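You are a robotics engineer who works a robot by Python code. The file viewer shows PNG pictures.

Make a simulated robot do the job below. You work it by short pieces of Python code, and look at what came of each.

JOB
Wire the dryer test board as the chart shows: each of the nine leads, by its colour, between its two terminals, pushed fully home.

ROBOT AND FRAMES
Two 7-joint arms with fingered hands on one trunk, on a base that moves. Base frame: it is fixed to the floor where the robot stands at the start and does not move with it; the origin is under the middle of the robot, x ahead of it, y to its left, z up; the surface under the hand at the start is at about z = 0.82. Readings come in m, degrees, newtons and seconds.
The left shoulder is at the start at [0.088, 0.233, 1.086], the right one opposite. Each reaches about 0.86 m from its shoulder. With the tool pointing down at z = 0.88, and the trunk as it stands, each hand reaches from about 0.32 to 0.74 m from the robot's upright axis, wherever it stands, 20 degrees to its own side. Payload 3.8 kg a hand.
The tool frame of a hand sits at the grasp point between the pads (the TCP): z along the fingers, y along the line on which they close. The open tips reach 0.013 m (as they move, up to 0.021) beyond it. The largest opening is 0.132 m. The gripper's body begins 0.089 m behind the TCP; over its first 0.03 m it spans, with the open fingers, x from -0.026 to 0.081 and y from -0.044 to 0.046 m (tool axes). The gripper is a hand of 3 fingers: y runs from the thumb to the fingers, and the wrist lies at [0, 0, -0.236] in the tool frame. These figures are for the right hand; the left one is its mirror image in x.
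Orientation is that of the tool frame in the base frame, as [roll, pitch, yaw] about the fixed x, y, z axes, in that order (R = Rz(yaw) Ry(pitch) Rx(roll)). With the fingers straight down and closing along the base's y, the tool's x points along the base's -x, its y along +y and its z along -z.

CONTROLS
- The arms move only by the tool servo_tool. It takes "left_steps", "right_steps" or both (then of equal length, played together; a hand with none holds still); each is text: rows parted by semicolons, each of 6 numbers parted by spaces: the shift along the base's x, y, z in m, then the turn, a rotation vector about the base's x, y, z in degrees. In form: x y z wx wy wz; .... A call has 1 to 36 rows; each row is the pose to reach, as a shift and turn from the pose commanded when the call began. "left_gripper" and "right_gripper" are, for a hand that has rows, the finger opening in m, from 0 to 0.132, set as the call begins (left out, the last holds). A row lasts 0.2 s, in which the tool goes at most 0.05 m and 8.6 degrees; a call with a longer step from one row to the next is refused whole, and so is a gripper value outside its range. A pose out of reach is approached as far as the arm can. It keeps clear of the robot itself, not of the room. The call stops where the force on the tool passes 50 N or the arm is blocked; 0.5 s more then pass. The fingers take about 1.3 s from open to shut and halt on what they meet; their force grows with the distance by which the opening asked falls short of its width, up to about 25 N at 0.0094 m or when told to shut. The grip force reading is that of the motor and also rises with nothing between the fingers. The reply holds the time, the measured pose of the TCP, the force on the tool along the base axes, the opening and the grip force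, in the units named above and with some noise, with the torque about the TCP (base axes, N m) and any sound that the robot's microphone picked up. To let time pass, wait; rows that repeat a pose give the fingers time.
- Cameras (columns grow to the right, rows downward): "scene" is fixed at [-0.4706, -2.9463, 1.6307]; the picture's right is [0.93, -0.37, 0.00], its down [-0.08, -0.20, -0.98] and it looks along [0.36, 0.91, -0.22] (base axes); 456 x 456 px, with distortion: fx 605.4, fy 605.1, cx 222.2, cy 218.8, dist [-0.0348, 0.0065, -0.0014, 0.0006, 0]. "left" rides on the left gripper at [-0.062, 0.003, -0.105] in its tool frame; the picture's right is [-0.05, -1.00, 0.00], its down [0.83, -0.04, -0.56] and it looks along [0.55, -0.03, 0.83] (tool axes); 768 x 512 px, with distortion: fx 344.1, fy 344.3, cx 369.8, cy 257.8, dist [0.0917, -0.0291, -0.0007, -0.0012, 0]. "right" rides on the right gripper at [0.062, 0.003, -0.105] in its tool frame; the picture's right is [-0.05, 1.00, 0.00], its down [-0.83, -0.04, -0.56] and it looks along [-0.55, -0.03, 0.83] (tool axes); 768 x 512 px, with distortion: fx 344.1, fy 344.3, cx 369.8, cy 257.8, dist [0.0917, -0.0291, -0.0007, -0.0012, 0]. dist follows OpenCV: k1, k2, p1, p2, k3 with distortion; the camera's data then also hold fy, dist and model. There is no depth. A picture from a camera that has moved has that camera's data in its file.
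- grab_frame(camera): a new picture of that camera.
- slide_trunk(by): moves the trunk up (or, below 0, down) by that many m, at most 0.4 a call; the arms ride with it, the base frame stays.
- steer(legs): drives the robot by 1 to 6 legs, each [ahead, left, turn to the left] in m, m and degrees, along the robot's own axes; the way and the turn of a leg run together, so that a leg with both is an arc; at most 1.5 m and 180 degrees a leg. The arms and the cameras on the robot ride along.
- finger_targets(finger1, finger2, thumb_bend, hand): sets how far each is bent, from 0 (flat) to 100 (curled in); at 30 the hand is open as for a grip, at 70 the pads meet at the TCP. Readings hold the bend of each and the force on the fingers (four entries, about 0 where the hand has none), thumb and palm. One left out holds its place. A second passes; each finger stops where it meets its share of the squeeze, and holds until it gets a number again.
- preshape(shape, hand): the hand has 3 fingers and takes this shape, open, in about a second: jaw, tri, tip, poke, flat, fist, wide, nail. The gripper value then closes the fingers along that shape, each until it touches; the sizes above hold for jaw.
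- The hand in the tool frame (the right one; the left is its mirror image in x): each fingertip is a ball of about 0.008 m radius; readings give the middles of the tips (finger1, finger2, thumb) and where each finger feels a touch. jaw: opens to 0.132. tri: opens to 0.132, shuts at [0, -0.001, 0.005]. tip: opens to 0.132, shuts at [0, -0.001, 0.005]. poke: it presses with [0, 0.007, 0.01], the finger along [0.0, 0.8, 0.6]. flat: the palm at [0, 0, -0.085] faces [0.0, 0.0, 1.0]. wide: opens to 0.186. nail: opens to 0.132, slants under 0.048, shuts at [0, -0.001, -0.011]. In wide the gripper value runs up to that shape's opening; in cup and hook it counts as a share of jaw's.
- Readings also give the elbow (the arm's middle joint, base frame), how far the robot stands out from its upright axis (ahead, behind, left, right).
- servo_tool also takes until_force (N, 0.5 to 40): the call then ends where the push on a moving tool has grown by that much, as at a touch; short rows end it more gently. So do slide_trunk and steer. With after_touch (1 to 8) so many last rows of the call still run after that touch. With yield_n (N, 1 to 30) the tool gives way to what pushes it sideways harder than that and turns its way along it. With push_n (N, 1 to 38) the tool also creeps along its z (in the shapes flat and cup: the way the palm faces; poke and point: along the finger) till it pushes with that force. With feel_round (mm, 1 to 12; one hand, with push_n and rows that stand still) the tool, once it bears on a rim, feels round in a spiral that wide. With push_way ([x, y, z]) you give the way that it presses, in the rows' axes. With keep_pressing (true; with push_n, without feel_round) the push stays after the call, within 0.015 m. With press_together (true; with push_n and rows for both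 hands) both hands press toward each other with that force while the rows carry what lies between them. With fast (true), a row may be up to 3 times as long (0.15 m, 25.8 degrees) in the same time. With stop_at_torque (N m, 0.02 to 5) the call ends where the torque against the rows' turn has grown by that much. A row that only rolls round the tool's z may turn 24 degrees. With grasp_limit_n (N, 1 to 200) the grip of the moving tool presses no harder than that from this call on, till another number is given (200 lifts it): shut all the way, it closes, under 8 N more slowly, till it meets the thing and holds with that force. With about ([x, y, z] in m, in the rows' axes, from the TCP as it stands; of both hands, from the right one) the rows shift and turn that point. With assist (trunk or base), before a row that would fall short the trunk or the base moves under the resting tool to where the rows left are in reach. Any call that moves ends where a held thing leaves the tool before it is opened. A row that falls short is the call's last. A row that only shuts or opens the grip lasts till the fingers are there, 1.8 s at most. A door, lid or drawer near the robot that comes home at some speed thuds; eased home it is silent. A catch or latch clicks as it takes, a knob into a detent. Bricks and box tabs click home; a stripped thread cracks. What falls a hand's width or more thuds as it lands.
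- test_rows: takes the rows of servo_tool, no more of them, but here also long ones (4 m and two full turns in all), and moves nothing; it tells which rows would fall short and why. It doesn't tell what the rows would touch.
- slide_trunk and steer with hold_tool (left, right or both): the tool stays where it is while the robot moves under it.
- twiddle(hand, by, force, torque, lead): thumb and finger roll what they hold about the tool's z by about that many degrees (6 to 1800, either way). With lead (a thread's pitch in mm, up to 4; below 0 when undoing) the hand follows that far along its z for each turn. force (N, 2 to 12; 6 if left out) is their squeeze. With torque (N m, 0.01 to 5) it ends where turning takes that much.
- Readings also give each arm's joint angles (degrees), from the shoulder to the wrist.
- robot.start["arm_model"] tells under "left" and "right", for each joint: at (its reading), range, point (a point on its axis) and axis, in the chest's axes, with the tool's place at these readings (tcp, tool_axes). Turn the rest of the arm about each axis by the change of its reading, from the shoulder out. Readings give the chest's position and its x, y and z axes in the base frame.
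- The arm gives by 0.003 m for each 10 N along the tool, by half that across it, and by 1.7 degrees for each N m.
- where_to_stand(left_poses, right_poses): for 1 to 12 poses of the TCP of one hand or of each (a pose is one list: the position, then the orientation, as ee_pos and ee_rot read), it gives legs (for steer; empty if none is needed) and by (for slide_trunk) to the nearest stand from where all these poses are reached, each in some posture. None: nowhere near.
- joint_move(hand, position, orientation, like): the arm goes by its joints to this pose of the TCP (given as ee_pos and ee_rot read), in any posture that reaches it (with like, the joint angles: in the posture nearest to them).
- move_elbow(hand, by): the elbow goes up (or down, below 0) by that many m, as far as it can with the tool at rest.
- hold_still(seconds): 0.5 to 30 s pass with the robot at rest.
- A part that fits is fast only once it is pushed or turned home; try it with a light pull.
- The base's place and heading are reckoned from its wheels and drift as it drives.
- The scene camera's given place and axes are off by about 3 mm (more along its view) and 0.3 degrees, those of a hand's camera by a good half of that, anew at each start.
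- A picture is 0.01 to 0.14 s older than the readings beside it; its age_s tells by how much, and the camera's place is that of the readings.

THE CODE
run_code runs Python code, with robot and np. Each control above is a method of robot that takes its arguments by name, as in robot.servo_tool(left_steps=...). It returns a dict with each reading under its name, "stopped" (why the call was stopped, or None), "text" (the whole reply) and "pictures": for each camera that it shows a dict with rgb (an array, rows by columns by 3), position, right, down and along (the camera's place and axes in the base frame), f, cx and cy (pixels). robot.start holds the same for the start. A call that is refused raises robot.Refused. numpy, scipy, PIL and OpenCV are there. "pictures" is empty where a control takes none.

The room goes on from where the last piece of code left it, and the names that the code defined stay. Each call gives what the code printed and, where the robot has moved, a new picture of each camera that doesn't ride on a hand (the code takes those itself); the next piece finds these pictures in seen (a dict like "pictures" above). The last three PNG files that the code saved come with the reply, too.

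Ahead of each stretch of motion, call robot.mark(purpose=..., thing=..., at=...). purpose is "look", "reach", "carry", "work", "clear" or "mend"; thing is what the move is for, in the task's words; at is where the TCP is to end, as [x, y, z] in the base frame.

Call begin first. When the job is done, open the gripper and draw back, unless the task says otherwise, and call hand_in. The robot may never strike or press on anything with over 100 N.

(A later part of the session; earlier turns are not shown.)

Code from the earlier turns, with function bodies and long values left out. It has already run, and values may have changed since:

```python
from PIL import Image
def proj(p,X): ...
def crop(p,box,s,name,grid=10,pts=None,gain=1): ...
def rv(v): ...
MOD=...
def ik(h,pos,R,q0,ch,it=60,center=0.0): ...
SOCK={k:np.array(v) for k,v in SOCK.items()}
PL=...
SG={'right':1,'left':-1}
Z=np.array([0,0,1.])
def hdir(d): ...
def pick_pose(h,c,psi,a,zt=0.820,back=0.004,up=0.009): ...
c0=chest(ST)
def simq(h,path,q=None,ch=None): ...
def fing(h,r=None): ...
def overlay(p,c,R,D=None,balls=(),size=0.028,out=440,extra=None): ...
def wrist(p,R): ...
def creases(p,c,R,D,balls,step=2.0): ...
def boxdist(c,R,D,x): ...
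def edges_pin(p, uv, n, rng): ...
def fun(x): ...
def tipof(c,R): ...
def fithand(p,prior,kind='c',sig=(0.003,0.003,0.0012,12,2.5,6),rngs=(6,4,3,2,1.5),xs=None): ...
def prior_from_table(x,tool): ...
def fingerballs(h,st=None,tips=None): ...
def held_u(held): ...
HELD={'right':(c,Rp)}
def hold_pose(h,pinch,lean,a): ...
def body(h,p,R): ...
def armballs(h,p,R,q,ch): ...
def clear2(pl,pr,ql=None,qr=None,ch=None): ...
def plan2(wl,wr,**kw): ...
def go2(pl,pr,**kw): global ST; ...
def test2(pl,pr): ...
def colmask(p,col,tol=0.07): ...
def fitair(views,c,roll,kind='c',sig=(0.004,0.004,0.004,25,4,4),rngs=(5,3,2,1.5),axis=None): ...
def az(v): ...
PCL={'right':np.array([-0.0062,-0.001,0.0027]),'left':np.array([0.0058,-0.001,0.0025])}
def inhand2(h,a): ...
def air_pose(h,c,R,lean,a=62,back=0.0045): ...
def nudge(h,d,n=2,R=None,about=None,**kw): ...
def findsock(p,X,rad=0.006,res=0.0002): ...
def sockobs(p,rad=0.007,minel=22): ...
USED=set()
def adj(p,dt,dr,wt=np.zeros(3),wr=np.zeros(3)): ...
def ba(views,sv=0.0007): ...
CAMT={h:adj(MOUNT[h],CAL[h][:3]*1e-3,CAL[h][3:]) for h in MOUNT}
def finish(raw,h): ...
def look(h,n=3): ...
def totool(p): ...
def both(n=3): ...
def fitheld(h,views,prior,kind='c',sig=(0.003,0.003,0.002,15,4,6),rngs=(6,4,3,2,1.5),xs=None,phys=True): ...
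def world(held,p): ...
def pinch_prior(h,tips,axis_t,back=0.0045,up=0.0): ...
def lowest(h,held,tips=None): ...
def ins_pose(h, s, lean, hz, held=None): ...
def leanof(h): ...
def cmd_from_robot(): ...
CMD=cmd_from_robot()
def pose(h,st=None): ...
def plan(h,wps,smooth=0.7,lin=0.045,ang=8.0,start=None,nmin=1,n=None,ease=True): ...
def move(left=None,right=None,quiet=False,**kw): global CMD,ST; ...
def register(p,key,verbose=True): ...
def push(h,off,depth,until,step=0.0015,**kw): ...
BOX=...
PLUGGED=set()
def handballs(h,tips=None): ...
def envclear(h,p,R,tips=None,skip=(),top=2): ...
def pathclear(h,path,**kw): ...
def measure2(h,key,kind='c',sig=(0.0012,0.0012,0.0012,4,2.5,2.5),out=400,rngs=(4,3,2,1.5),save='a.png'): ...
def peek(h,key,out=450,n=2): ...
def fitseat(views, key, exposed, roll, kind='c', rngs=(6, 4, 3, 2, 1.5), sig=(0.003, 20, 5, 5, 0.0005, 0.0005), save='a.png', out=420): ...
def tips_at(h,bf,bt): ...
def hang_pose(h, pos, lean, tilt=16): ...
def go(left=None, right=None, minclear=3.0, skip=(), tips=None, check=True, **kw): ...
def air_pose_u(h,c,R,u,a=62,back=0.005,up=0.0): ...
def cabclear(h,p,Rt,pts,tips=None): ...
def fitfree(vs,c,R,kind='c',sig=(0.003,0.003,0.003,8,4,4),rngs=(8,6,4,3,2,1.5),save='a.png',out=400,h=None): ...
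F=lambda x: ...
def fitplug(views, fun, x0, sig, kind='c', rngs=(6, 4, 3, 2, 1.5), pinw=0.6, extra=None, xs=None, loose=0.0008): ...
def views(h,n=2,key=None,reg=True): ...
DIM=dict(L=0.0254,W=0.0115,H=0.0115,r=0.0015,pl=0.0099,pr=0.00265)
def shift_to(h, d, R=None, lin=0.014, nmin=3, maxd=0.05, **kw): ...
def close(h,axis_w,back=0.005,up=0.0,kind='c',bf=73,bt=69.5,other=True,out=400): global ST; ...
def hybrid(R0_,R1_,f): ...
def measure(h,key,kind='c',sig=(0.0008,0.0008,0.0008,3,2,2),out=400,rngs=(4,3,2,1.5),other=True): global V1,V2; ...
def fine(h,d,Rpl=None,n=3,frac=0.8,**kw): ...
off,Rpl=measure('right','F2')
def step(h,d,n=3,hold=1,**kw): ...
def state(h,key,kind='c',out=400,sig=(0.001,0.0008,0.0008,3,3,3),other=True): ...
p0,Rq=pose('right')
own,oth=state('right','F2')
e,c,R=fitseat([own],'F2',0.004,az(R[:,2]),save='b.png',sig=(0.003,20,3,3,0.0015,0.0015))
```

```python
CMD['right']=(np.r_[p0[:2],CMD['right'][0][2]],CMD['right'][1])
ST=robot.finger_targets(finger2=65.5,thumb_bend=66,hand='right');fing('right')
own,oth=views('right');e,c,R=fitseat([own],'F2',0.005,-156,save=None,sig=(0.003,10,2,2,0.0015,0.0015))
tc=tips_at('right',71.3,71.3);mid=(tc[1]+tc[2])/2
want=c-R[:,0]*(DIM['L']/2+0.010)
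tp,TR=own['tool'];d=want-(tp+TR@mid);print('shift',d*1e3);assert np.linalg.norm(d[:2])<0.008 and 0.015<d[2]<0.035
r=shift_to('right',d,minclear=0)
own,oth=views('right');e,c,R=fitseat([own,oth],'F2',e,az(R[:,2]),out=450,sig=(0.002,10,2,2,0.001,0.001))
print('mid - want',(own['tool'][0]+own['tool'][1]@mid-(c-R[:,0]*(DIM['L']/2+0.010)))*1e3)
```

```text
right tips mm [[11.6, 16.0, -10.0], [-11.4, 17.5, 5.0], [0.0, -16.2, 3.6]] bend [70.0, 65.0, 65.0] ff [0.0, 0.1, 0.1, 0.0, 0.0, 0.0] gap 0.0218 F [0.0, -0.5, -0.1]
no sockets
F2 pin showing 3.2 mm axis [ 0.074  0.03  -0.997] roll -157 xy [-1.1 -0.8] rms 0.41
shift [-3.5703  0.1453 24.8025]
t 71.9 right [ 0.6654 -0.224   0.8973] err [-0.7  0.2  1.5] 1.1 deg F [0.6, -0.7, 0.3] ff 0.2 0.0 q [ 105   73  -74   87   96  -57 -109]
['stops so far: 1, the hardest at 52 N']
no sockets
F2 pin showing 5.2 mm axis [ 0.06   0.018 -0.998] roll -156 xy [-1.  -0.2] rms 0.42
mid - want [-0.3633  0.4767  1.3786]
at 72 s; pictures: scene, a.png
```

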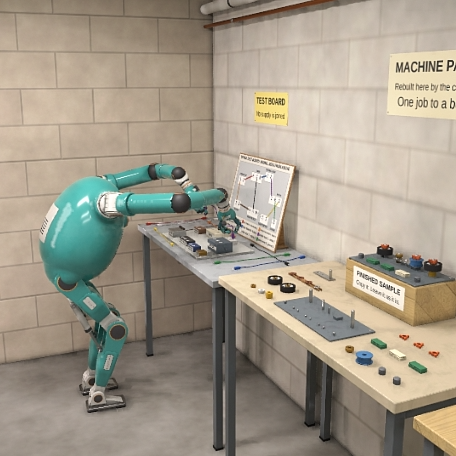

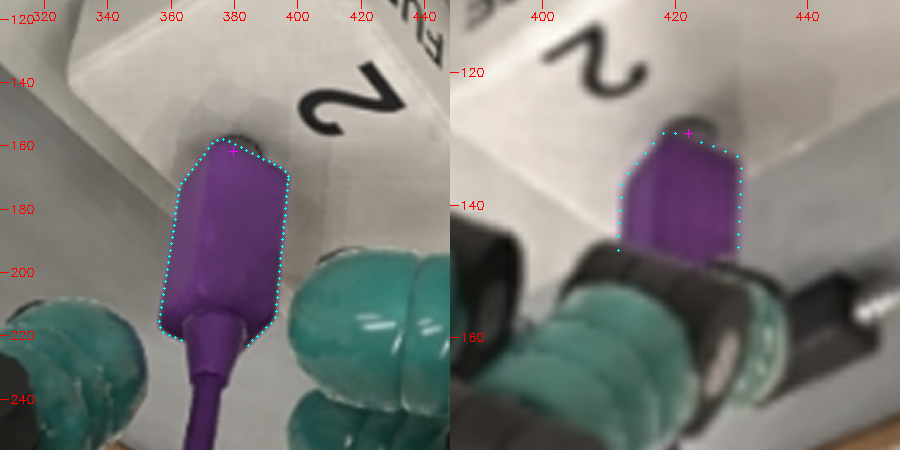

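```python
ST=robot.finger_targets(finger2=71.3,thumb_bend=71.3,hand='right');fing('right');print(ST.get('right_touch'))
z0=ST['right_ee_pos'][2]
for dz in (0.010,0.005,0.005,0.004):
    r=step('right',[0,0,-dz],n=3 if dz>0.006 else 2,hold=1);print('   down %.1f'%((z0-r['right_ee_pos'][2])*1e3),np.array(r['right_fingertips'][1:]).ravel()*1e3)
    if r['right_force'][2]>17 or any('click' in l for l in r['text'].split('\n')):break
own,oth=views('right');e,c,R=fitseat([own,oth],'F2',0.002,az(R[:,2]),out=450,sig=(0.003,10,2,2,0.001,0.001))
```

```text
right tips mm [[11.6, 16.0, -10.0], [-11.8, 8.1, 4.8], [0.2, -7.8, 3.2]] bend [70.0, 70.0, 70.0] ff [0.0, 0.2, 0.0, 0.1, 1.1, 0.0] gap 0.0138 F [0.5, -0.8, -0.1]
[None, None, [-0.0041, -0.0009, 0.0073]]
t 74.1 right [ 0.6648 -0.2258  0.8935] err [-1.3 -1.6  7.7] 1.4 deg F [-1.0, -1.6, 10.1] ff 3.9 11.4 q [ 104   73  -74   88   95  -56 -109]
['stops so far: 1, the hardest at 52 N']
   down 3.8 [-11.8   6.7   4.4  -0.5  -8.    5.4]
t 74.9 right [ 0.665  -0.2241  0.8879] err [-1.1  0.1  7.1] 1.5 deg F [0.7, -1.0, 11.5] ff 4.3 11.2 q [ 103   73  -74   88   95  -56 -109]
['heard: snap', 'stops so far: 1, the hardest at 52 N']
   down 9.4 [-11.8   6.7   4.4  -0.5  -8.    5.4]
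t 76.0 right [ 0.666  -0.2239  0.8854] err [-0.1  0.3  9.6] 1.7 deg F [1.8, 0.3, 12.9] ff 7.5 9.6 q [ 103   73  -74   88   94  -55 -109]
['stops so far: 1, the hardest at 52 N']
   down 11.9 [-12.5   5.8   3.1   0.1  -9.3   1.2]
t 77.1 right [ 0.6659 -0.2241  0.8873] err [-0.2  0.1 15.5] 2.1 deg F [-0.1, -1.7, 22.1] ff 8.7 15.8 q [ 103   73  -74   88   94  -55 -109]
['stops so far: 1, the hardest at 52 N']
   down 10.0 [-12.3   6.6   5.1   0.3  -8.5   4.7]
no sockets
F2 pin showing -0.1 mm axis [ 0.01  -0.007 -1.   ] roll -157 xy [-0.6 -0.4] rms 0.39
at 77 s; pictures: scene, a.png
```

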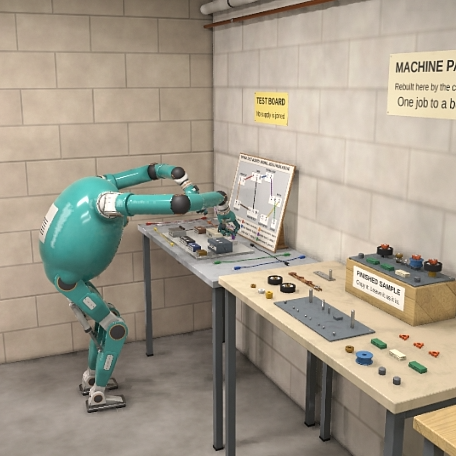

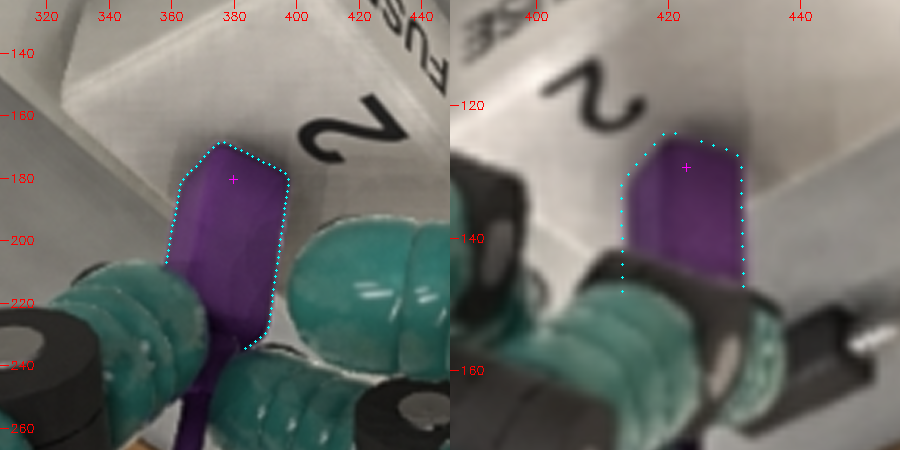

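```python
PLUGGED.add('F2')
p0,Rq=pose('right')
r=move(right=[(p0+Z*0.008,Rq),(p0+Z*0.0145,Rq)])
ST=robot.finger_targets(finger2=73.5,thumb_bend=72.5,hand='right');fing('right');print(ST.get('right_touch'))
r=step('right',[0,0,0.0065],n=2,hold=2);fing('right')
own,oth=views('right');e,c,R=fitseat([own,oth],'F2',0.0,az(R[:,2]),out=400,sig=(0.003,10,2,2,0.001,0.001))
```

```text
t 78.0 right [ 0.6654 -0.2247  0.8873] err [-0.7 -0.5  1. ] 1.1 deg F [1.1, -0.6, 1.2] ff 0.8 2.0 q [ 103   73  -74   87   95  -56 -109]
['stops so far: 1, the hardest at 52 N']
right tips mm [[11.6, 16.0, -10.0], [-12.0, 1.5, 3.3], [-0.4, -6.1, 1.0]] bend [70.0, 73.0, 71.0] ff [0.1, 6.3, 0.1, 0.0, 5.8, 0.0] gap 0.0125 F [-3.8, -0.3, 5.0]
[None, [-0.008, -0.0007, 0.0095], [-0.0028, -0.0067, 0.012]]
STOPPED stopped in row 4 (right hand): the held thing left the tool; the commanded pose is now the measured one
t 80.5 right [ 0.6671 -0.2254  0.8931] err [ 1.  -1.2  0.3] 1.0 deg F [-1.3, 0.4, -0.1] ff 0.0 0.0 q [ 104   73  -73   87   95  -57 -109]
right tips mm [[11.6, 16.0, -10.0], [-12.3, 5.0, 1.9], [-0.4, -2.0, -1.2]] bend [70.0, 72.0, 75.0] ff [0.0, 0.0, 0.0, 0.1, 0.0, 0.0] gap 0.008 F [-1.3, 0.4, -0.1]
no sockets
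F2 pin showing 0.1 mm axis [-0.055 -0.041 -0.998] roll -158 xy [-0.1 -0.2] rms 0.52
at 81 s; pictures: scene, a.png
```

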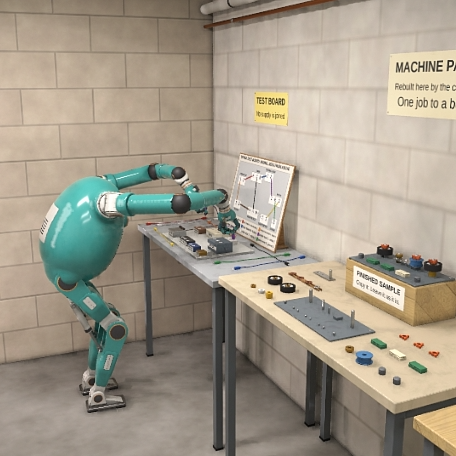

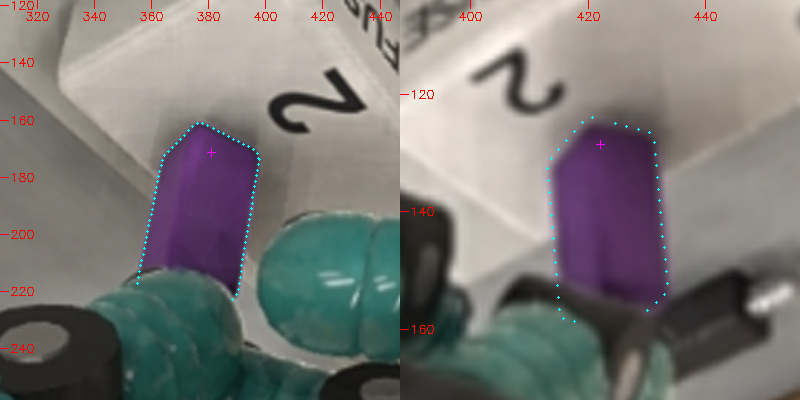

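```python
ST=robot.finger_targets(finger2=63.5,thumb_bend=64,hand='right');fing('right')
own,oth=views('right');e,c,R=fitseat([own,oth],'F2',0.0,az(R[:,2]),save=None,sig=(0.002,10,2,2,0.001,0.001))
tp,TR=own['tool'];d=c+Z*0.006-(tp+TR@PCL['right']);print(d*1e3);assert np.linalg.norm(d[:2])<0.008 and -0.03<d[2]<0
r=shift_to('right',d,minclear=0)
ST=robot.finger_targets(finger2=72,thumb_bend=69.5,hand='right');fing('right')
r=step('right',[0,0,0.004],n=2,hold=2);fing('right')
own,oth=views('right');e,c,R=fitseat([own,oth],'F2',0.0,az(R[:,2]),out=400,sig=(0.003,10,2,2,0.001,0.001))
```

```text
right tips mm [[11.6, 16.0, -10.0], [-12.7, 18.7, 5.1], [0.2, -20.2, 3.0]] bend [70.0, 63.0, 64.0] ff [0.1, 0.0, 0.0, 0.1, 0.1, 0.0] gap 0.0251 F [-0.7, -0.2, -0.2]
no sockets
F2 pin showing 0.1 mm axis [-0.063 -0.033 -0.997] roll -157 xy [ 0.  -0.4] rms 0.39
[  3.7355   2.4999 -19.8135]
t 82.3 right [ 0.6714 -0.2213  0.8724] err [ 1.5  0.5 -0.3] 1.0 deg F [0.1, -0.4, -0.3] ff 0.0 0.0 q [ 102   71  -73   86   94  -56 -110]
['stops so far: 1, the hardest at 52 N']
right tips mm [[11.6, 16.0, -10.0], [-12.2, 8.3, 5.1], [-0.1, -11.8, 3.9]] bend [70.0, 69.0, 69.0] ff [0.0, 10.5, 0.0, 0.0, 9.8, 0.0] gap 0.0181 F [-1.1, 1.2, -0.2]
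t 84.4 right [ 0.6695 -0.2223  0.8734] err [-0.4 -0.5 -3.3] 0.8 deg F [-1.7, -0.4, -6.0] ff 10.1 10.4 q [ 102   71  -73   86   94  -56 -109]
['stops so far: 1, the hardest at 52 N']
right tips mm [[11.6, 16.0, -10.0], [-12.2, 8.3, 5.1], [-0.2, -10.7, 4.1]] bend [70.0, 69.0, 68.0] ff [0.0, 10.1, 0.0, 0.0, 10.4, 0.0] gap 0.0177 F [-1.7, -0.4, -6.0]
no sockets
F2 pin showing 4.0 mm axis [ 0.005  0.051 -0.999] roll -157 xy [-2.1 -2.2] rms 0.68
at 84 s; pictures: scene, a.png
```

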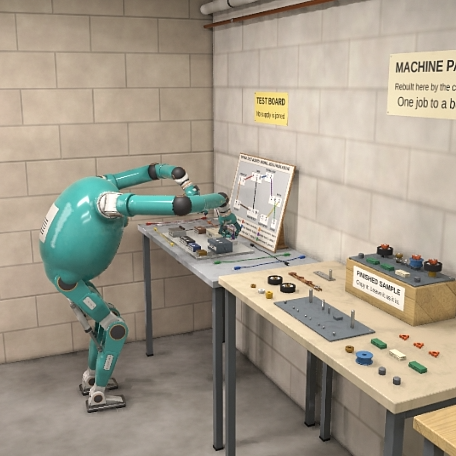

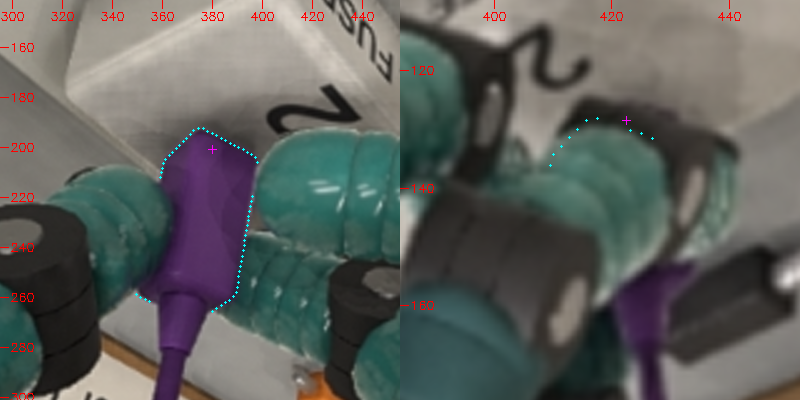

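```python
robot.mark(purpose='clear',thing='purple lead, fuse 2',at=[0.52,-0.39,0.99])
ST=robot.finger_targets(finger2=63,thumb_bend=64,hand='right')
# refresh the left plug's pose in the hand
own,oth=views('left');HELD['left'],_=fitheld('left',[own],HELD['left'],sig=(0.002,0.003,0.001,6,2,4),rngs=(8,6,4,3,2,1.5),phys=False)
Image.fromarray(overlay(own,*world(HELD['left'],own),None,own['balls'],out=350)).save('b.png')
p0,Rq=pose('right');pl0,Rl0=pose('left')
ph,Rh=ins_pose('left',SOCK['M1'],135,0.007);print(envclear('left',*ins_pose('left',SOCK['M1'],135,-0.010),top=3))
pv,Rv_=hold_pose('right',[0.525,-0.395,1.0],-120,62)
wr=[(p0+0.03*hdir(-150)+Z*0.035,Rq),([0.60,-0.32,0.97],hybrid(Rq,Rv_,0.5)),(pv,Rv_)]
pr=plan('right',wr,smooth=0.4,lin=0.035);pl=[(pl0,Rl0)]*4+plan('left',[(ph+[0,0.02,0.04],Rh),(ph,Rh)],smooth=0.5,lin=0.035)
n=max(len(pl),len(pr));pr=plan('right',wr,smooth=0.4,n=n-1);pr+= [pr[-1]]*(n-len(pr))
print(len(pl),len(pr),clear2(pl,pr),simq('left',pl),simq('right',pr),pathclear('right',pr),pathclear('left',pl),'M1 in right view',proj(CAMT['right'],Rv_.T@(SOCK['M1']-pv)))
```

```text
no sockets
left held: d [-1.1  0.6  2.4] [-12.7  -1.4  -2.1] rms 0.51 balls [[-2.4, 13.1, -0.1], [-0.7, -10.0, -5.0]] axis [-0.03   0.034 -0.999]
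[(2.8, 'motor', 'thnail'), (53.4, 'board', 'thnail'), (54.1, 'mains', 'cam')]
11 11 [0.051 0.062 0.076 0.099 0.109 0.105 0.104 0.099 0.102 0.103 0.103] {'q': array([ 117.,   14.,  -74.,   72., -120.,   58.,  135.]), 'err': np.float64(0.0), 'margin': 35, 'endm': 37, 'dq': 6, 'elbow': array([0.4 , 0.14, 1.08])} {'q': array([  86.,  102.,  -48.,   89.,  123.,  -80., -164.]), 'err': np.float64(0.0), 'margin': 8, 'endm': 8, 'dq': 9, 'elbow': array([ 0.18, -0.54,  1.15])} (7.2, 'plugF2', 'th', 0) (19.8, 'motor', 'thnail', 10) M1 in right view [366.0226 206.0048]
at 85 s; pictures: scene, b.png
```

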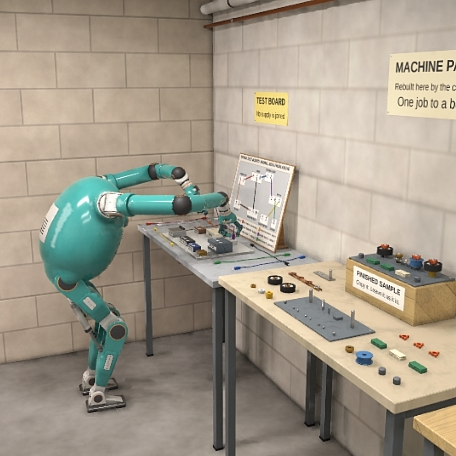

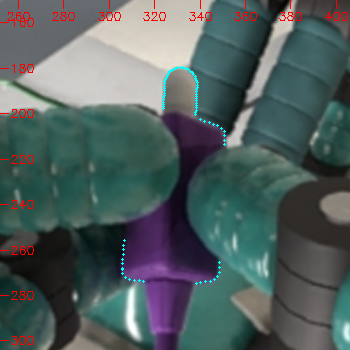

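```python
pv,Rv_=hold_pose('right',[0.535,-0.365,1.005],-132,62)
wr=[(p0+0.03*hdir(-150)+Z*0.035,Rq),([0.60,-0.31,0.975],hybrid(Rq,Rv_,0.5)),(pv,Rv_)]
pr=plan('right',wr,smooth=0.4,n=n-2);pr+= [pr[-1]]*(n-len(pr))
print(clear2(pl,pr).min(),simq('right',pr)['q'],'M1 in right view',proj(CAMT['right'],Rv_.T@(SOCK['M1']-pv)))
robot.mark(purpose='carry',thing='purple lead, to motor 1',at=[float(v) for v in ph])
r=go(pl,pr)
off,Rpl=measure('left','M1',sig=(0.001,0.001,0.002,6,3,3),rngs=(5,4,3,2,1.5))
Image.fromarray(np.hstack([crop(p,(0,0,768,512),0.9,None,grid=100) for p in (V1,V2)])).save('b.png')
```

```text
0.051 [  94.  103.  -54.   97.  118.  -74. -145.] M1 in right view [399.5089 183.5208]
t 88.0 left [ 0.5783 -0.2621  0.9109] err [ 2.8 -2.3 -1.5] 0.7 deg F [0.0, -0.3, 0.0] ff 14.4 14.4 q [ 120   14  -78   71 -116   55  136]
t 88.0 right [ 0.532  -0.3721  1.0078] err [ 0.  -0.3  1.1] 0.9 deg F [0.0, 0.5, 0.6] ff 0.0 0.0 q [ 103  104  -65   98  119  -72 -146]
['stops so far: 1, the hardest at 52 N']
left held: d [ 0.2  1.6 -0.9] [-1.5 -2.2 -2.8] rms 0.46 balls [[-3.2, 11.4, 1.2], [-0.3, -11.7, -3.2]] axis [-0.052  0.043 -0.998]
tip - socket mm [ 1.45 -1.85  4.16] tilt 3.9 sees socket [True, True] shift [-0.2 -0.3 -0.3]
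at 88 s; pictures: scene, a.png, b.png
```

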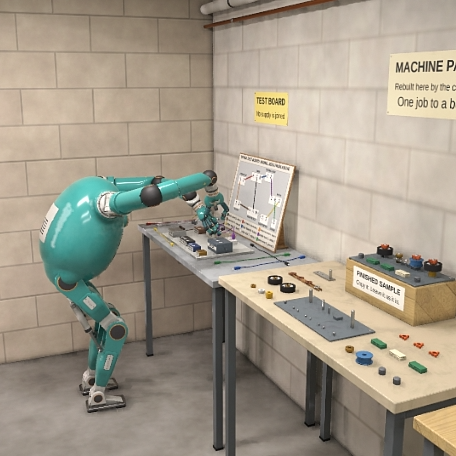

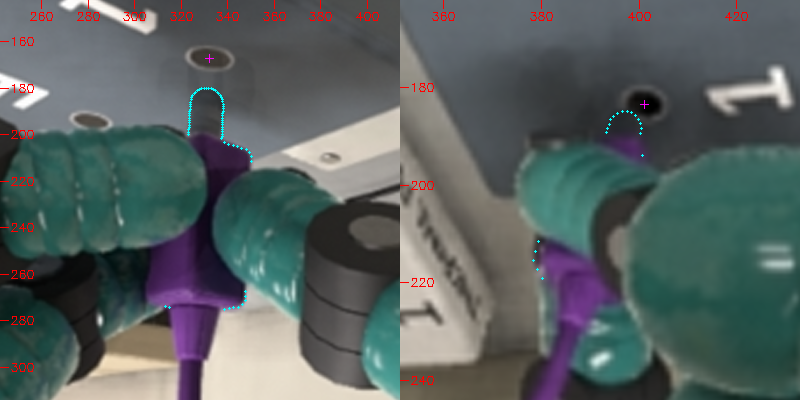

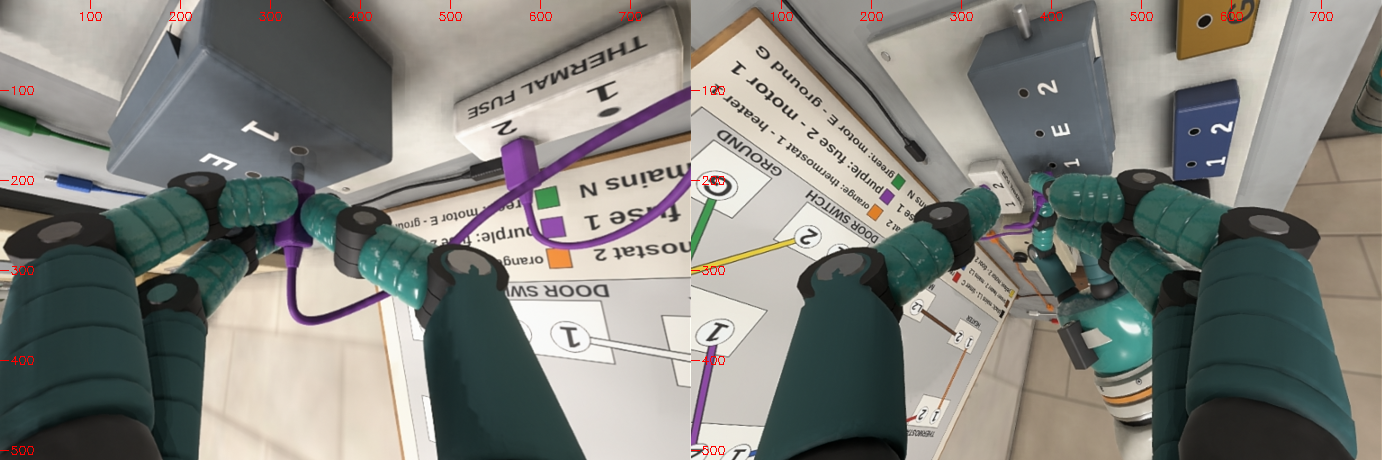

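```python
robot.mark(purpose='work',thing='purple lead, push into motor 1',at=[float(v) for v in ins_pose('left',SOCK['M1'],135,-0.010)[0]])
r=fine('left',-off*[0.85,0.85,1]+[0,0,0.002],Rpl)
off,Rpl=measure('left','M1')
Image.fromarray(np.hstack([crop(V1,(305,155,360,215),7,None,gain=1.8),crop(V2,(385,172,415,202),14,None,gain=2.2)])).save('b.png')
```

```text
t 88.8 left [ 0.5739 -0.2591  0.9073] err [ 0.6 -1.7 -2.7] 0.6 deg F [-0.2, 0.6, -0.6] ff 14.3 14.4 q [ 119   16  -79   76 -122   54  141]
['stops so far: 1, the hardest at 52 N']
left held: d [ 0.4  1.  -0.8] [-1.1 -0.7 -0.6] rms 0.54 balls [[-3.6, 10.2, 2.2], [-0.6, -12.7, -2.6]] axis [-0.019  0.02  -1.   ]
tip - socket mm [-0.34 -1.61  2.25] tilt 1.6 sees socket [True, True] shift [-0.6 -0.7 -0.9]
at 89 s; pictures: scene, a.png, b.png
```

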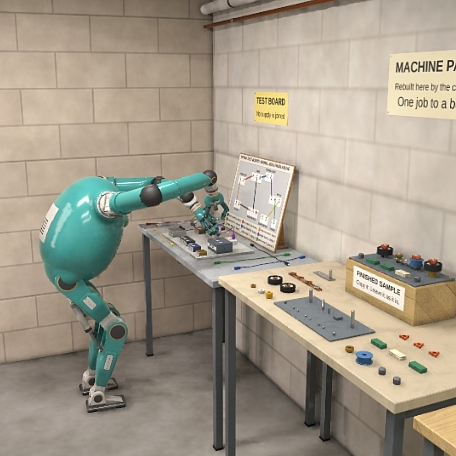

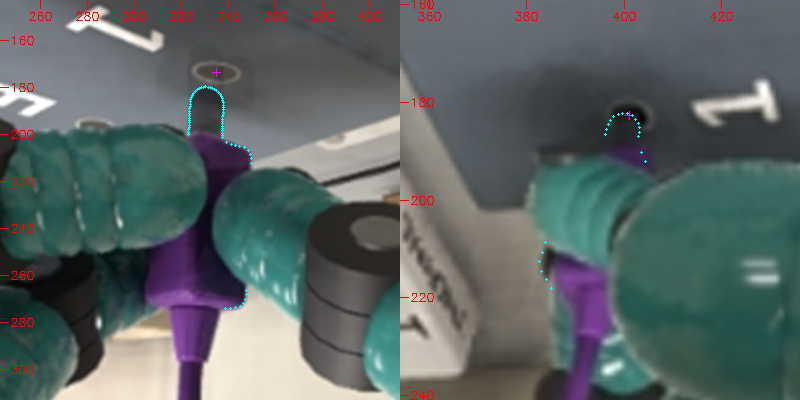

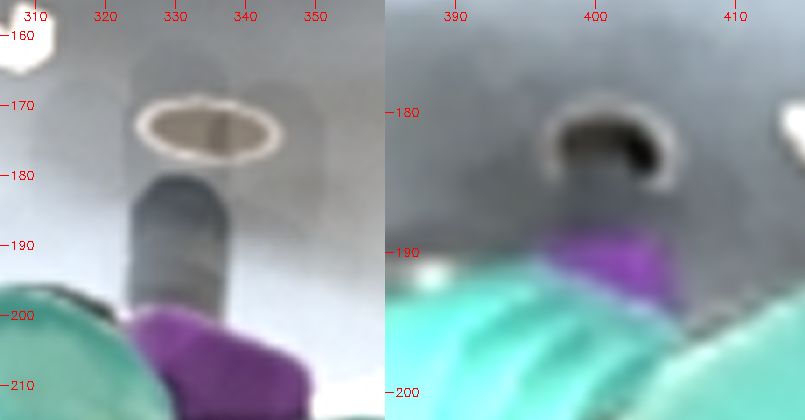

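```python
r=step('left',[0.0005,0.0013,-0.001],n=2);fing('left')
off,Rpl=measure('left','M1')
Image.fromarray(np.hstack([crop(V1,(305,155,360,215),7,None,gain=1.8),crop(V2,(385,172,415,202),14,None,gain=2.2)])).save('a.png')
```

```text
t 89.4 left [ 0.5754 -0.2576  0.9071] err [ 1.6 -1.5 -1.9] 0.7 deg F [-0.3, -0.7, -1.5] ff 14.4 14.3 q [ 119   16  -79   76 -122   54  141]
['stops so far: 1, the hardest at 52 N']
left tips mm [[-11.2, 17.8, -10.7], [12.1, 20.1, 7.9], [-0.5, 2.1, -0.8]] bend [69.0, 62.0, 76.0] ff [0.0, 14.4, 0.1, 0.0, 14.3, 0.0] gap 0.008 F [-0.3, -0.7, -1.5]
left held: d [ 0.1  0.1 -0.1] [-0.6  0.1  0.3] rms 0.59 balls [[-3.7, 10.1, 2.5], [-0.7, -12.8, -2.6]] axis [-0.018  0.017 -1.   ]
tip - socket mm [0.68 0.16 0.68] tilt 1.4 sees socket [False, True] shift [-0.7 -0.6 -0.8]
at 89 s; pictures: scene, a.png
```

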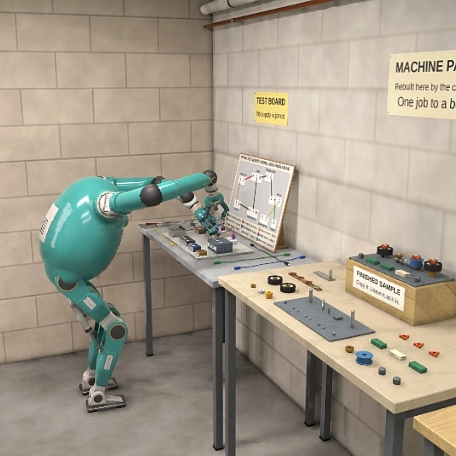

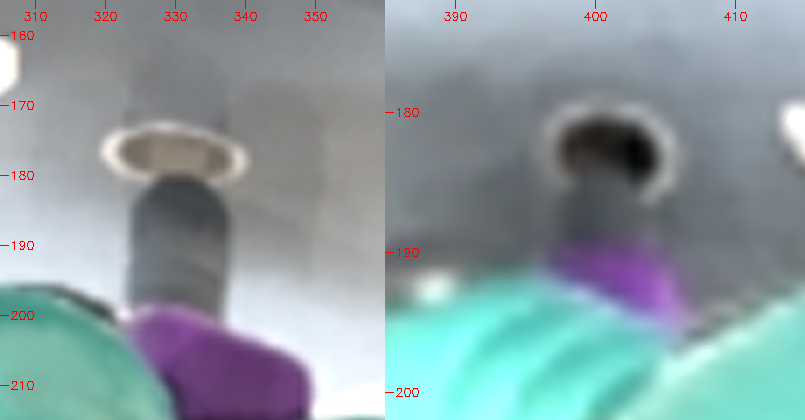

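```python
def heard(r): return [l for l in r['text'].split('\n') if l.startswith('heard')]
def press(h,total,until,stepz=0.002,lat=(0,0)):
    p0,Rq=pose(h);n=int(np.ceil(total/stepz));b=p0+[lat[0],lat[1],0];s0=np.array(ST[h+'_ee_pos'])
    r=move(**{h:[(b-Z*stepz*i,Rq) for i in range(1,n+1)]},until_force=until,quiet=True)
    if r['stopped']:CMD[h]=(np.r_[b[:2],CMD[h][0][2]],Rq)
    print('t %.1f pressed %.1f mm'%(r['t'],(s0[2]-r[h+'_ee_pos'][2])*1e3),'F',r[h+'_force'],'ff',r[h+'_finger forces'],heard(r));return r
r=step('left',[-0.0003,0,-0.0045]);
F=np.array(r['left_force'])
if np.linalg.norm(F[:2])<2.0 and F[2]<5:
    r=press('left',0.022,9.5);fing('left')
own,oth=state('left','M1')
c,R=world(HELD['left'],own);e,c,R=fitseat([own,oth],'M1',0.004,az(R[:,2]),save='b.png',sig=(0.003,20,3,3,0.001,0.001))
```

```text
t 90.3 left [ 0.5761 -0.259   0.9034] err [ 2.6 -2.9 -1.1] 0.6 deg F [0.9, -0.5, 3.6] ff 14.9 14.4 q [ 118   16  -79   76 -122   53  141]
['stops so far: 1, the hardest at 52 N']
STOPPED stopped in row 8 (left hand): the force on the tool changed by as much as was asked; the commanded pose now lies on the row's line, as far along as the tool got
t 92.5 pressed 6.7 mm F [0.8, 0.0, -1.2] ff [0.1, 14.7, 0.0, 0.0, 14.5, 0.0] []
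left tips mm [[-11.2, 17.8, -10.7], [12.1, 20.1, 7.9], [-0.2, 3.2, -2.2]] bend [69.0, 62.0, 77.0] ff [0.1, 14.7, 0.0, 0.0, 14.5, 0.0] gap 0.0061 F [0.8, 0.0, -1.2]
no sockets
rigid tip - socket [ 3.2  0.9 -7.1]
M1 pin showing 4.8 mm axis [ 0.049 -0.062 -0.997] roll -179 xy [1.  1.4] rms 0.61
at 92 s; pictures: scene, a.png, b.png
```

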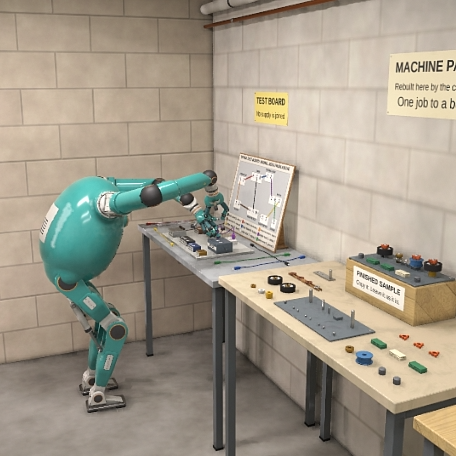

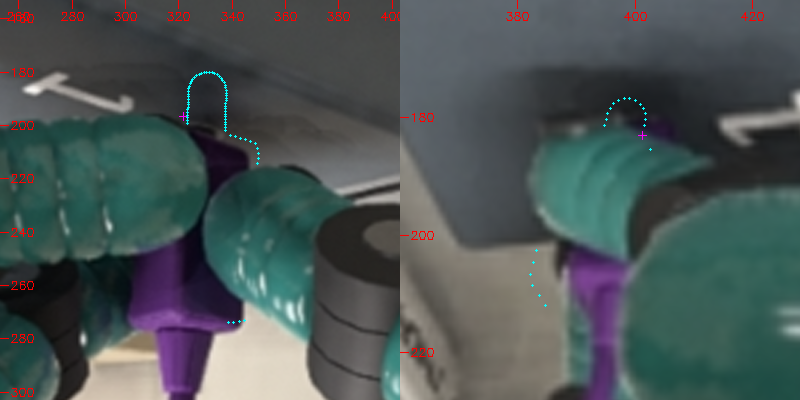

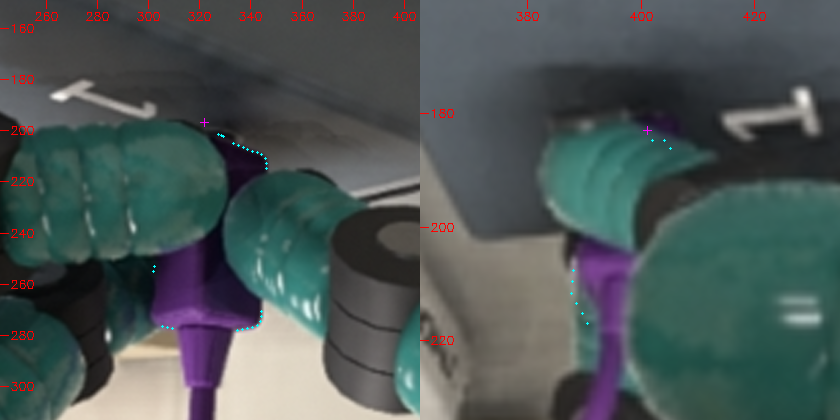

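```python
SEAT={}
def rise(h,key,kind='c',e0=0.005,roll=None,bf=65,bt=65.5):
    global ST
    USED.add(key);own,oth=views(h);c,R=world(HELD[h],own);roll=az(R[:,2]) if roll is None else roll
    ST=robot.finger_targets(finger2=bf,thumb_bend=bt,hand=h)
    tc=tips_at(h,71.3,71.3);mid=(tc[1]+tc[2])/2
    # the pin is in the socket: use that to place the hand
    tp,TR=own['tool'];err=tipof(c,R)-SOCK[key];want=SOCK[key]+Z*(e0+DIM['L']+0.009)
    d=want-(tp+TR@mid);d[:2]+=0.5*np.clip(err[:2],-0.003,0.003);print('rise by',(d*1e3).round(1));assert np.linalg.norm(d[:2])<0.012 and 0.012<d[2]<0.036
    p0,Rq=pose(h);go(**{h:plan(h,[(p0+np.r_[0.3*d[:2],0.55*d[2]],Rq),(p0+d,Rq)],lin=0.016,smooth=0.3,nmin=3)},minclear=-1,check=False)
    return check_top(h,key,kind,e0,roll)
def check_top(h,key,kind,e0,roll,out=360,rngs=(8,6,4,3,2,1.5)):
    own,oth=views(h);vs=[own];uv=proj(oth,SOCK[key]+0.015*Z)
    if 15<uv[0]<753 and 15<uv[1]<497:vs.append(oth)
    e,c,R=fitseat(vs,key,e0,roll,kind,rngs,out=out,sig=(0.002,15,2.5,2.5,0.0012,0.0012))
    tc=tips_at(h,71.3,71.3);mid=own['tool'][0]+own['tool'][1]@((tc[1]+tc[2])/2);o=mid-(c-R[:,0]*DIM['L']/2);print('tips over the shoulder by',(o*1e3).round(1))
    SEAT[h]=(e,c,R,o);return e,c,R,o
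e,c,R,o=rise('left','M1')
```

```text
no sockets
rise by [-10.9  -9.1  22.3]
Traceback (most recent call last):
  File "code81", line 19, in <module>
    e,c,R,o=rise('left','M1')
            ~~~~^^^^^^^^^^^^^
  File "code81", line 10, in rise
    d=want-(tp+TR@mid);d[:2]+=0.5*np.clip(err[:2],-0.003,0.003);print('rise by',(d*1e3).round(1));assert np.linalg.norm(d[:2])<0.012 and 0.012<d[2]<0.036
                                                                                                         ^^^^^^^^^^^^^^^^^^^^^^^^^^^^^^^^^^^^^^^^^^^^^^^^
AssertionError
at 94 s; pictures: scene
```

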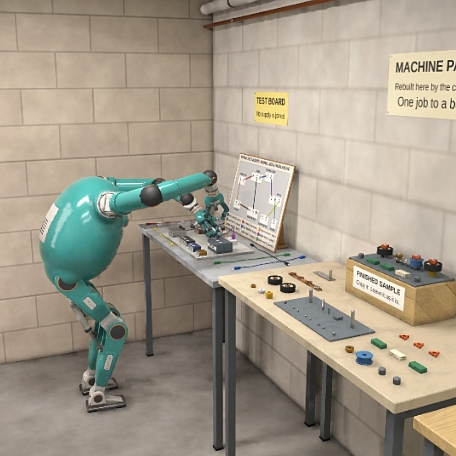

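```python
fing('left');print(ST.get('left_touch'),ST['left_ee_pos'])
own,oth=views('left')
Image.fromarray(np.hstack([crop(own,(270,160,410,300),3.5,None,grid=20,pts=proj(own,SOCK['M1']),gain=1.5),crop(oth,(365,165,435,235),7,None,grid=10,pts=proj(oth,SOCK['M1']),gain=1.5)])).save('a.png')
```

```text
left tips mm [[-11.2, 17.8, -10.7], [10.8, 16.2, 5.3], [-0.3, -16.9, 4.3]] bend [69.0, 66.0, 65.0] ff [0.1, 6.5, 0.0, 0.1, 0.0, 0.0] gap 0.0243 F [-0.9, -6.5, 0.0]
[None, [0.0086, 0.0108, 0.0028], None] [0.5726, -0.262, 0.8966]
no sockets
at 94 s; pictures: a.png
```

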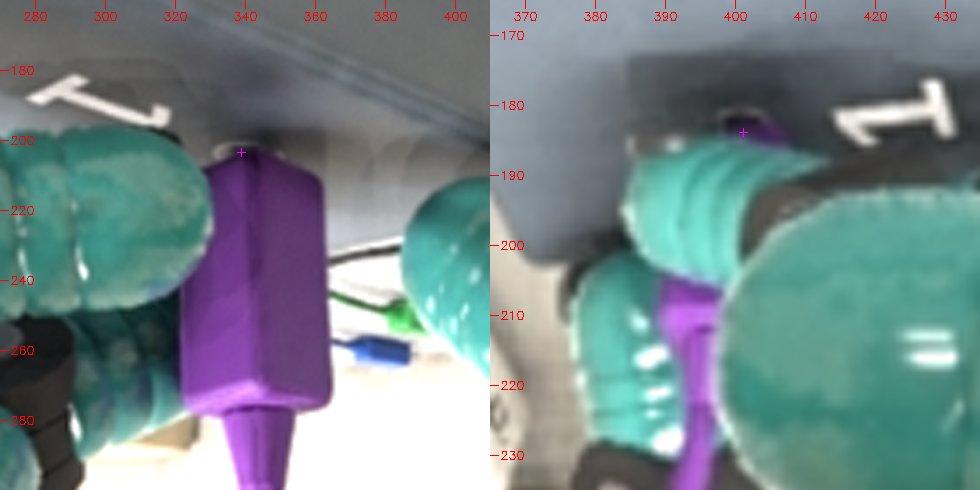

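```python
p0,Rq=pose('left');d=np.array([-0.0095,-0.0095,0.0235])
r=go(left=plan('left',[(p0+[-0.006,-0.0085,0.001],Rq),(p0+d,Rq)],lin=0.012,smooth=0.25,nmin=3),minclear=-3,check=False)
e,c,R,o=check_top('left','M1','c',0.005,175)
```

```text
t 95.3 left [ 0.5641 -0.2671  0.9213] err [ 0.1 -1.5  1. ] 0.7 deg F [0.4, -0.2, -0.2] ff 0.0 0.0 q [ 120   15  -77   76 -122   56  142]
['stops so far: 1, the hardest at 52 N']
M1 pin showing 2.7 mm axis [ 0.022  0.004 -1.   ] roll 175 xy [-0.3  0.1] rms 0.49
tips over the shoulder by [ 0.2 -1.8 10.7]
at 95 s; pictures: scene, a.png
```

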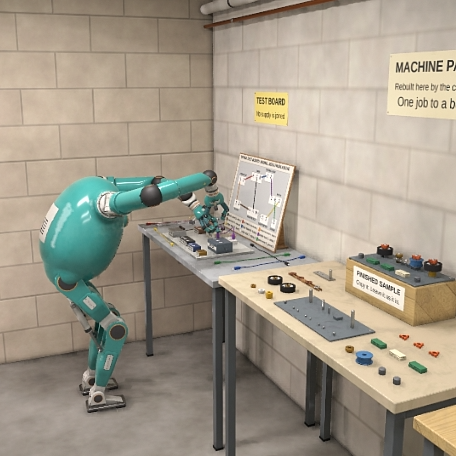

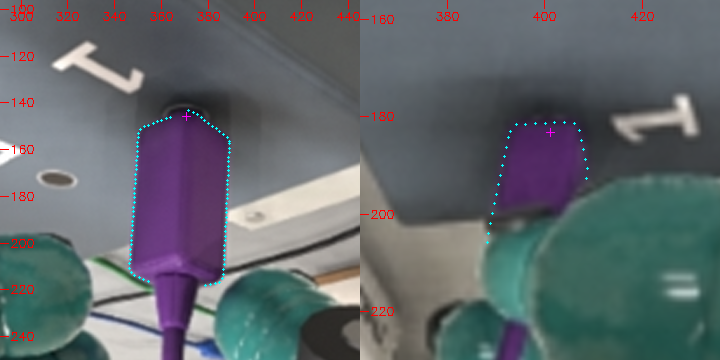

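```python
def home(h,key,kind='c',until=17):
    global ST
    e,c,R,o=SEAT[h];assert np.linalg.norm(o[:2])<0.0045 and 0.006<o[2]<0.016
    ST=robot.finger_targets(finger2=71.3,thumb_bend=71.3,hand=h)
    r=press(h,o[2]-0.006+e+0.018,until,0.003,-0.8*o[:2]);fing(h)
    own,oth=views(h);vs=[own];uv=proj(oth,SOCK[key]+0.015*Z)
    if 15<uv[0]<753 and 15<uv[1]<497:vs.append(oth)
    e,c,R=fitseat(vs,key,0.0,az(R[:,2]),kind,(5,4,3,2,1.5),out=360,sig=(0.002,8,2.5,2.5,0.0008,0.0008));SEAT[h]=(e,c,R,None)
    if heard(r):PLUGGED.add(key)
    return r
r=home('left','M1')
```

```text
STOPPED stopped in row 9 (left hand): the force on the tool changed by as much as was asked; the commanded pose now lies on the row's line, as far along as the tool got
t 99.1 pressed 13.2 mm F [-0.7, 2.4, 2.0] ff [0.0, 2.7, 0.0, 0.0, 3.5, 0.0] ['heard: snap']
left tips mm [[-11.2, 17.8, -10.7], [11.5, 7.9, 2.9], [-0.3, -15.1, 5.3]] bend [69.0, 71.0, 67.0] ff [0.0, 2.7, 0.0, 0.0, 3.5, 0.0] gap 0.0237 F [-0.7, 2.4, 2.0]
M1 pin showing 0.1 mm axis [-0.024  0.022 -0.999] roll 173 xy [0.1 0.4] rms 0.44
at 99 s; pictures: scene, a.png
```

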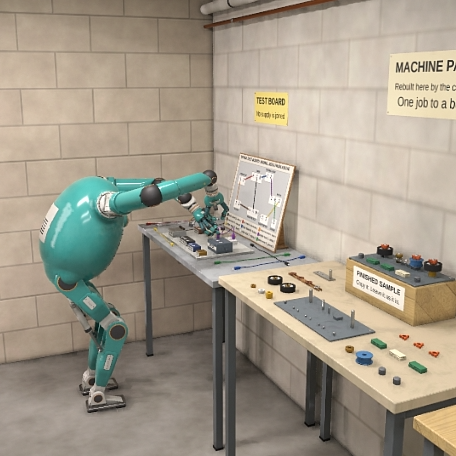

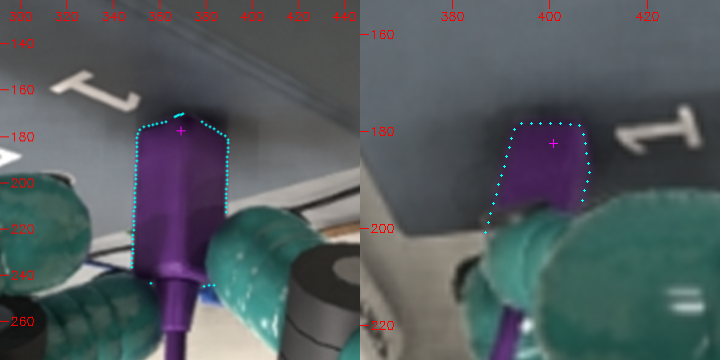

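```python
NOM={h:pinch_prior(h,tips_at(h,68.5,68.5),inhand2(h,60)[0],0.0045,0.002) for h in ('left','right')}
QREF={'right':np.array([104,75,-78,87,100,-55,-110.]),'left':np.array([120,25,-75,85,-110,60,120.])}
def reach(h,p,R,off):
    ch=(c0[0]+np.r_[off,0],c0[1]);best_=None
    for dq in ([0]*7,[0,0,0,0,-40,0,40],[0,0,0,0,40,0,-40],[0,0,0,0,0,0,120*SG[h]],[0,0,0,0,-50*SG[h],0,200*SG[h]]):
        q,e,mg,P=ik(h,p,R,np.clip(QREF[h]+dq,*MOD[h]['rng'].T),ch,30,0.25)
        if e<1e-3 and q[5]*QREF[h][5]>0 and (best_ is None or mg>best_[0]):best_=(mg,q)
        if best_ and best_[0]>20:break
    return best_
def leans(h,key,off,held=None,rng=None):
    o=[]
    for l in (rng or range(60,200,15)):
        p,R=ins_pose(h,SOCK[key],-l*SG[h],-0.0075,held or NOM[h]);b=reach(h,p,R,off);ec=[x for x in envclear(h,p,R,tips_at(h,68.5,68.5),top=4) if not(abs(BOX.get(x[1],(0,)*5)[4]-SOCK[key][2])<0.002 and x[0]>-1)][0]
        o.append('%d:%s/%d%s'%(-l*SG[h],'--' if b is None else '%d'%b[0],ec[0],ec[1][:5] if ec[0]<8 else ''))
    print(h,key,' '.join(o))
for off in ((0.10,-0.13),(0.08,-0.18)):
    print(off,[(n,(lambda b:None if b is None else (round(b[0]),np.round(b[1]).astype(int).tolist()))(reach('right',*pick_pose('right',PL[n],PL[n][2],56,0.822,0.005,0.011),off))) for n in ('grnB','bluB','blkB')])
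    for h,k in (('right','G'),('left','ME'),('right','ME'),('left','G'),('right','F1'),('left','TB'),('right','TC'),('left','L1')): leans(h,k,off)
```

```text
(0.1, -0.13) [('grnB', (53, [73, 73, -51, 91, 36, -42, 119])), ('bluB', (67, [87, 73, -70, 69, 63, -23, 97])), ('blkB', (12, [88, 41, -38, 46, 3, -103, 158]))]
right G -60:7/18 -75:5/18 -90:5/19 -105:3/22 -120:0/27 -135:--/28 -150:--/28 -165:--/28 -180:--/22 -195:--/13
left ME 60:40/-12plugM 75:48/-11plugM 90:53/-7plugM 105:46/0plugM 120:42/3plugM 135:41/-2plugM 150:28/-5plugM 165:16/-5plugM 180:4/-4plugM 195:0/-1plugM
right ME -60:9/16 -75:2/20 -90:15/21 -105:23/18 -120:16/14 -135:9/11 -150:5/8 -165:2/2plugM -180:2/-4plugM -195:5/-10plugM
left G 60:45/6door 75:45/7door 90:38/10 105:34/17 120:32/26 135:28/28 150:14/28 165:2/28 180:1/28 195:9/28
right F1 -60:9/-13plugF -75:0/-10plugF -90:17/-6plugF -105:38/0plugF -120:39/2plugF -135:34/-3plugF -150:30/-5plugF -165:30/-5plugF -180:32/-4plugF -195:30/-3timer
left TB 60:33/0knob 75:41/6knob 90:49/12 105:43/9 120:36/6knob 135:31/5knob 150:29/6knob 165:29/8 180:17/12 195:3/14
right TC -60:0/-4knob -75:10/-4knob -90:30/-4knob -105:47/-4knob -120:41/-2knob -135:37/-1knob -150:36/1knob -165:37/4knob -180:32/6knob -195:27/3knob
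left L1 60:24/34 75:17/34 90:10/34 105:4/34 120:0/34 135:--/34 150:--/34 165:0/34 180:4/34 195:10/34
(0.08, -0.18) [('grnB', (52, [77, 65, -51, 88, 33, -47, 120])), ('bluB', (65, [88, 66, -67, 67, 55, -28, 102])), ('blkB', (11, [95, 33, -43, 33, 5, -100, 161]))]
right G -60:1/18 -75:6/18 -90:11/19 -105:4/22 -120:0/27 -135:--/28 -150:--/28 -165:--/28 -180:--/22 -195:--/13
left ME 60:39/-12plugM 75:47/-11plugM 90:50/-7plugM 105:43/0plugM 120:38/3plugM 135:36/-2plugM 150:31/-5plugM 165:19/-5plugM 180:6/-4plugM 195:0/-1plugM
right ME -60:6/16 -75:5/20 -90:20/21 -105:26/18 -120:19/14 -135:13/11 -150:9/8 -165:8/2plugM -180:9/-4plugM -195:12/-10plugM
left G 60:48/6door 75:40/7door 90:33/10 105:28/17 120:25/26 135:25/28 150:16/28 165:2/28 180:3/28 195:12/28
right F1 -60:9/-13plugF -75:0/-10plugF -90:18/-6plugF -105:39/0plugF -120:47/2plugF -135:42/-3plugF -150:39/-5plugF -165:40/-5plugF -180:35/-4plugF -195:30/-3timer
left TB 60:29/0knob 75:38/6knob 90:46/12 105:46/9 120:38/6knob 135:32/5knob 150:29/6knob 165:28/8 180:20/12 195:9/14
right TC -60:2/-4knob -75:7/-4knob -90:28/-4knob -105:50/-4knob -120:52/-2knob -135:48/-1knob -150:44/1knob -165:38/4knob -180:32/6knob -195:28/3knob
left L1 60:25/34 75:18/34 90:11/34 105:4/34 120:0/34 135:--/34 150:--/34 165:--/34 180:0/34 195:4/34
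at 99 s; pictures: none, as the robot has not moved
```

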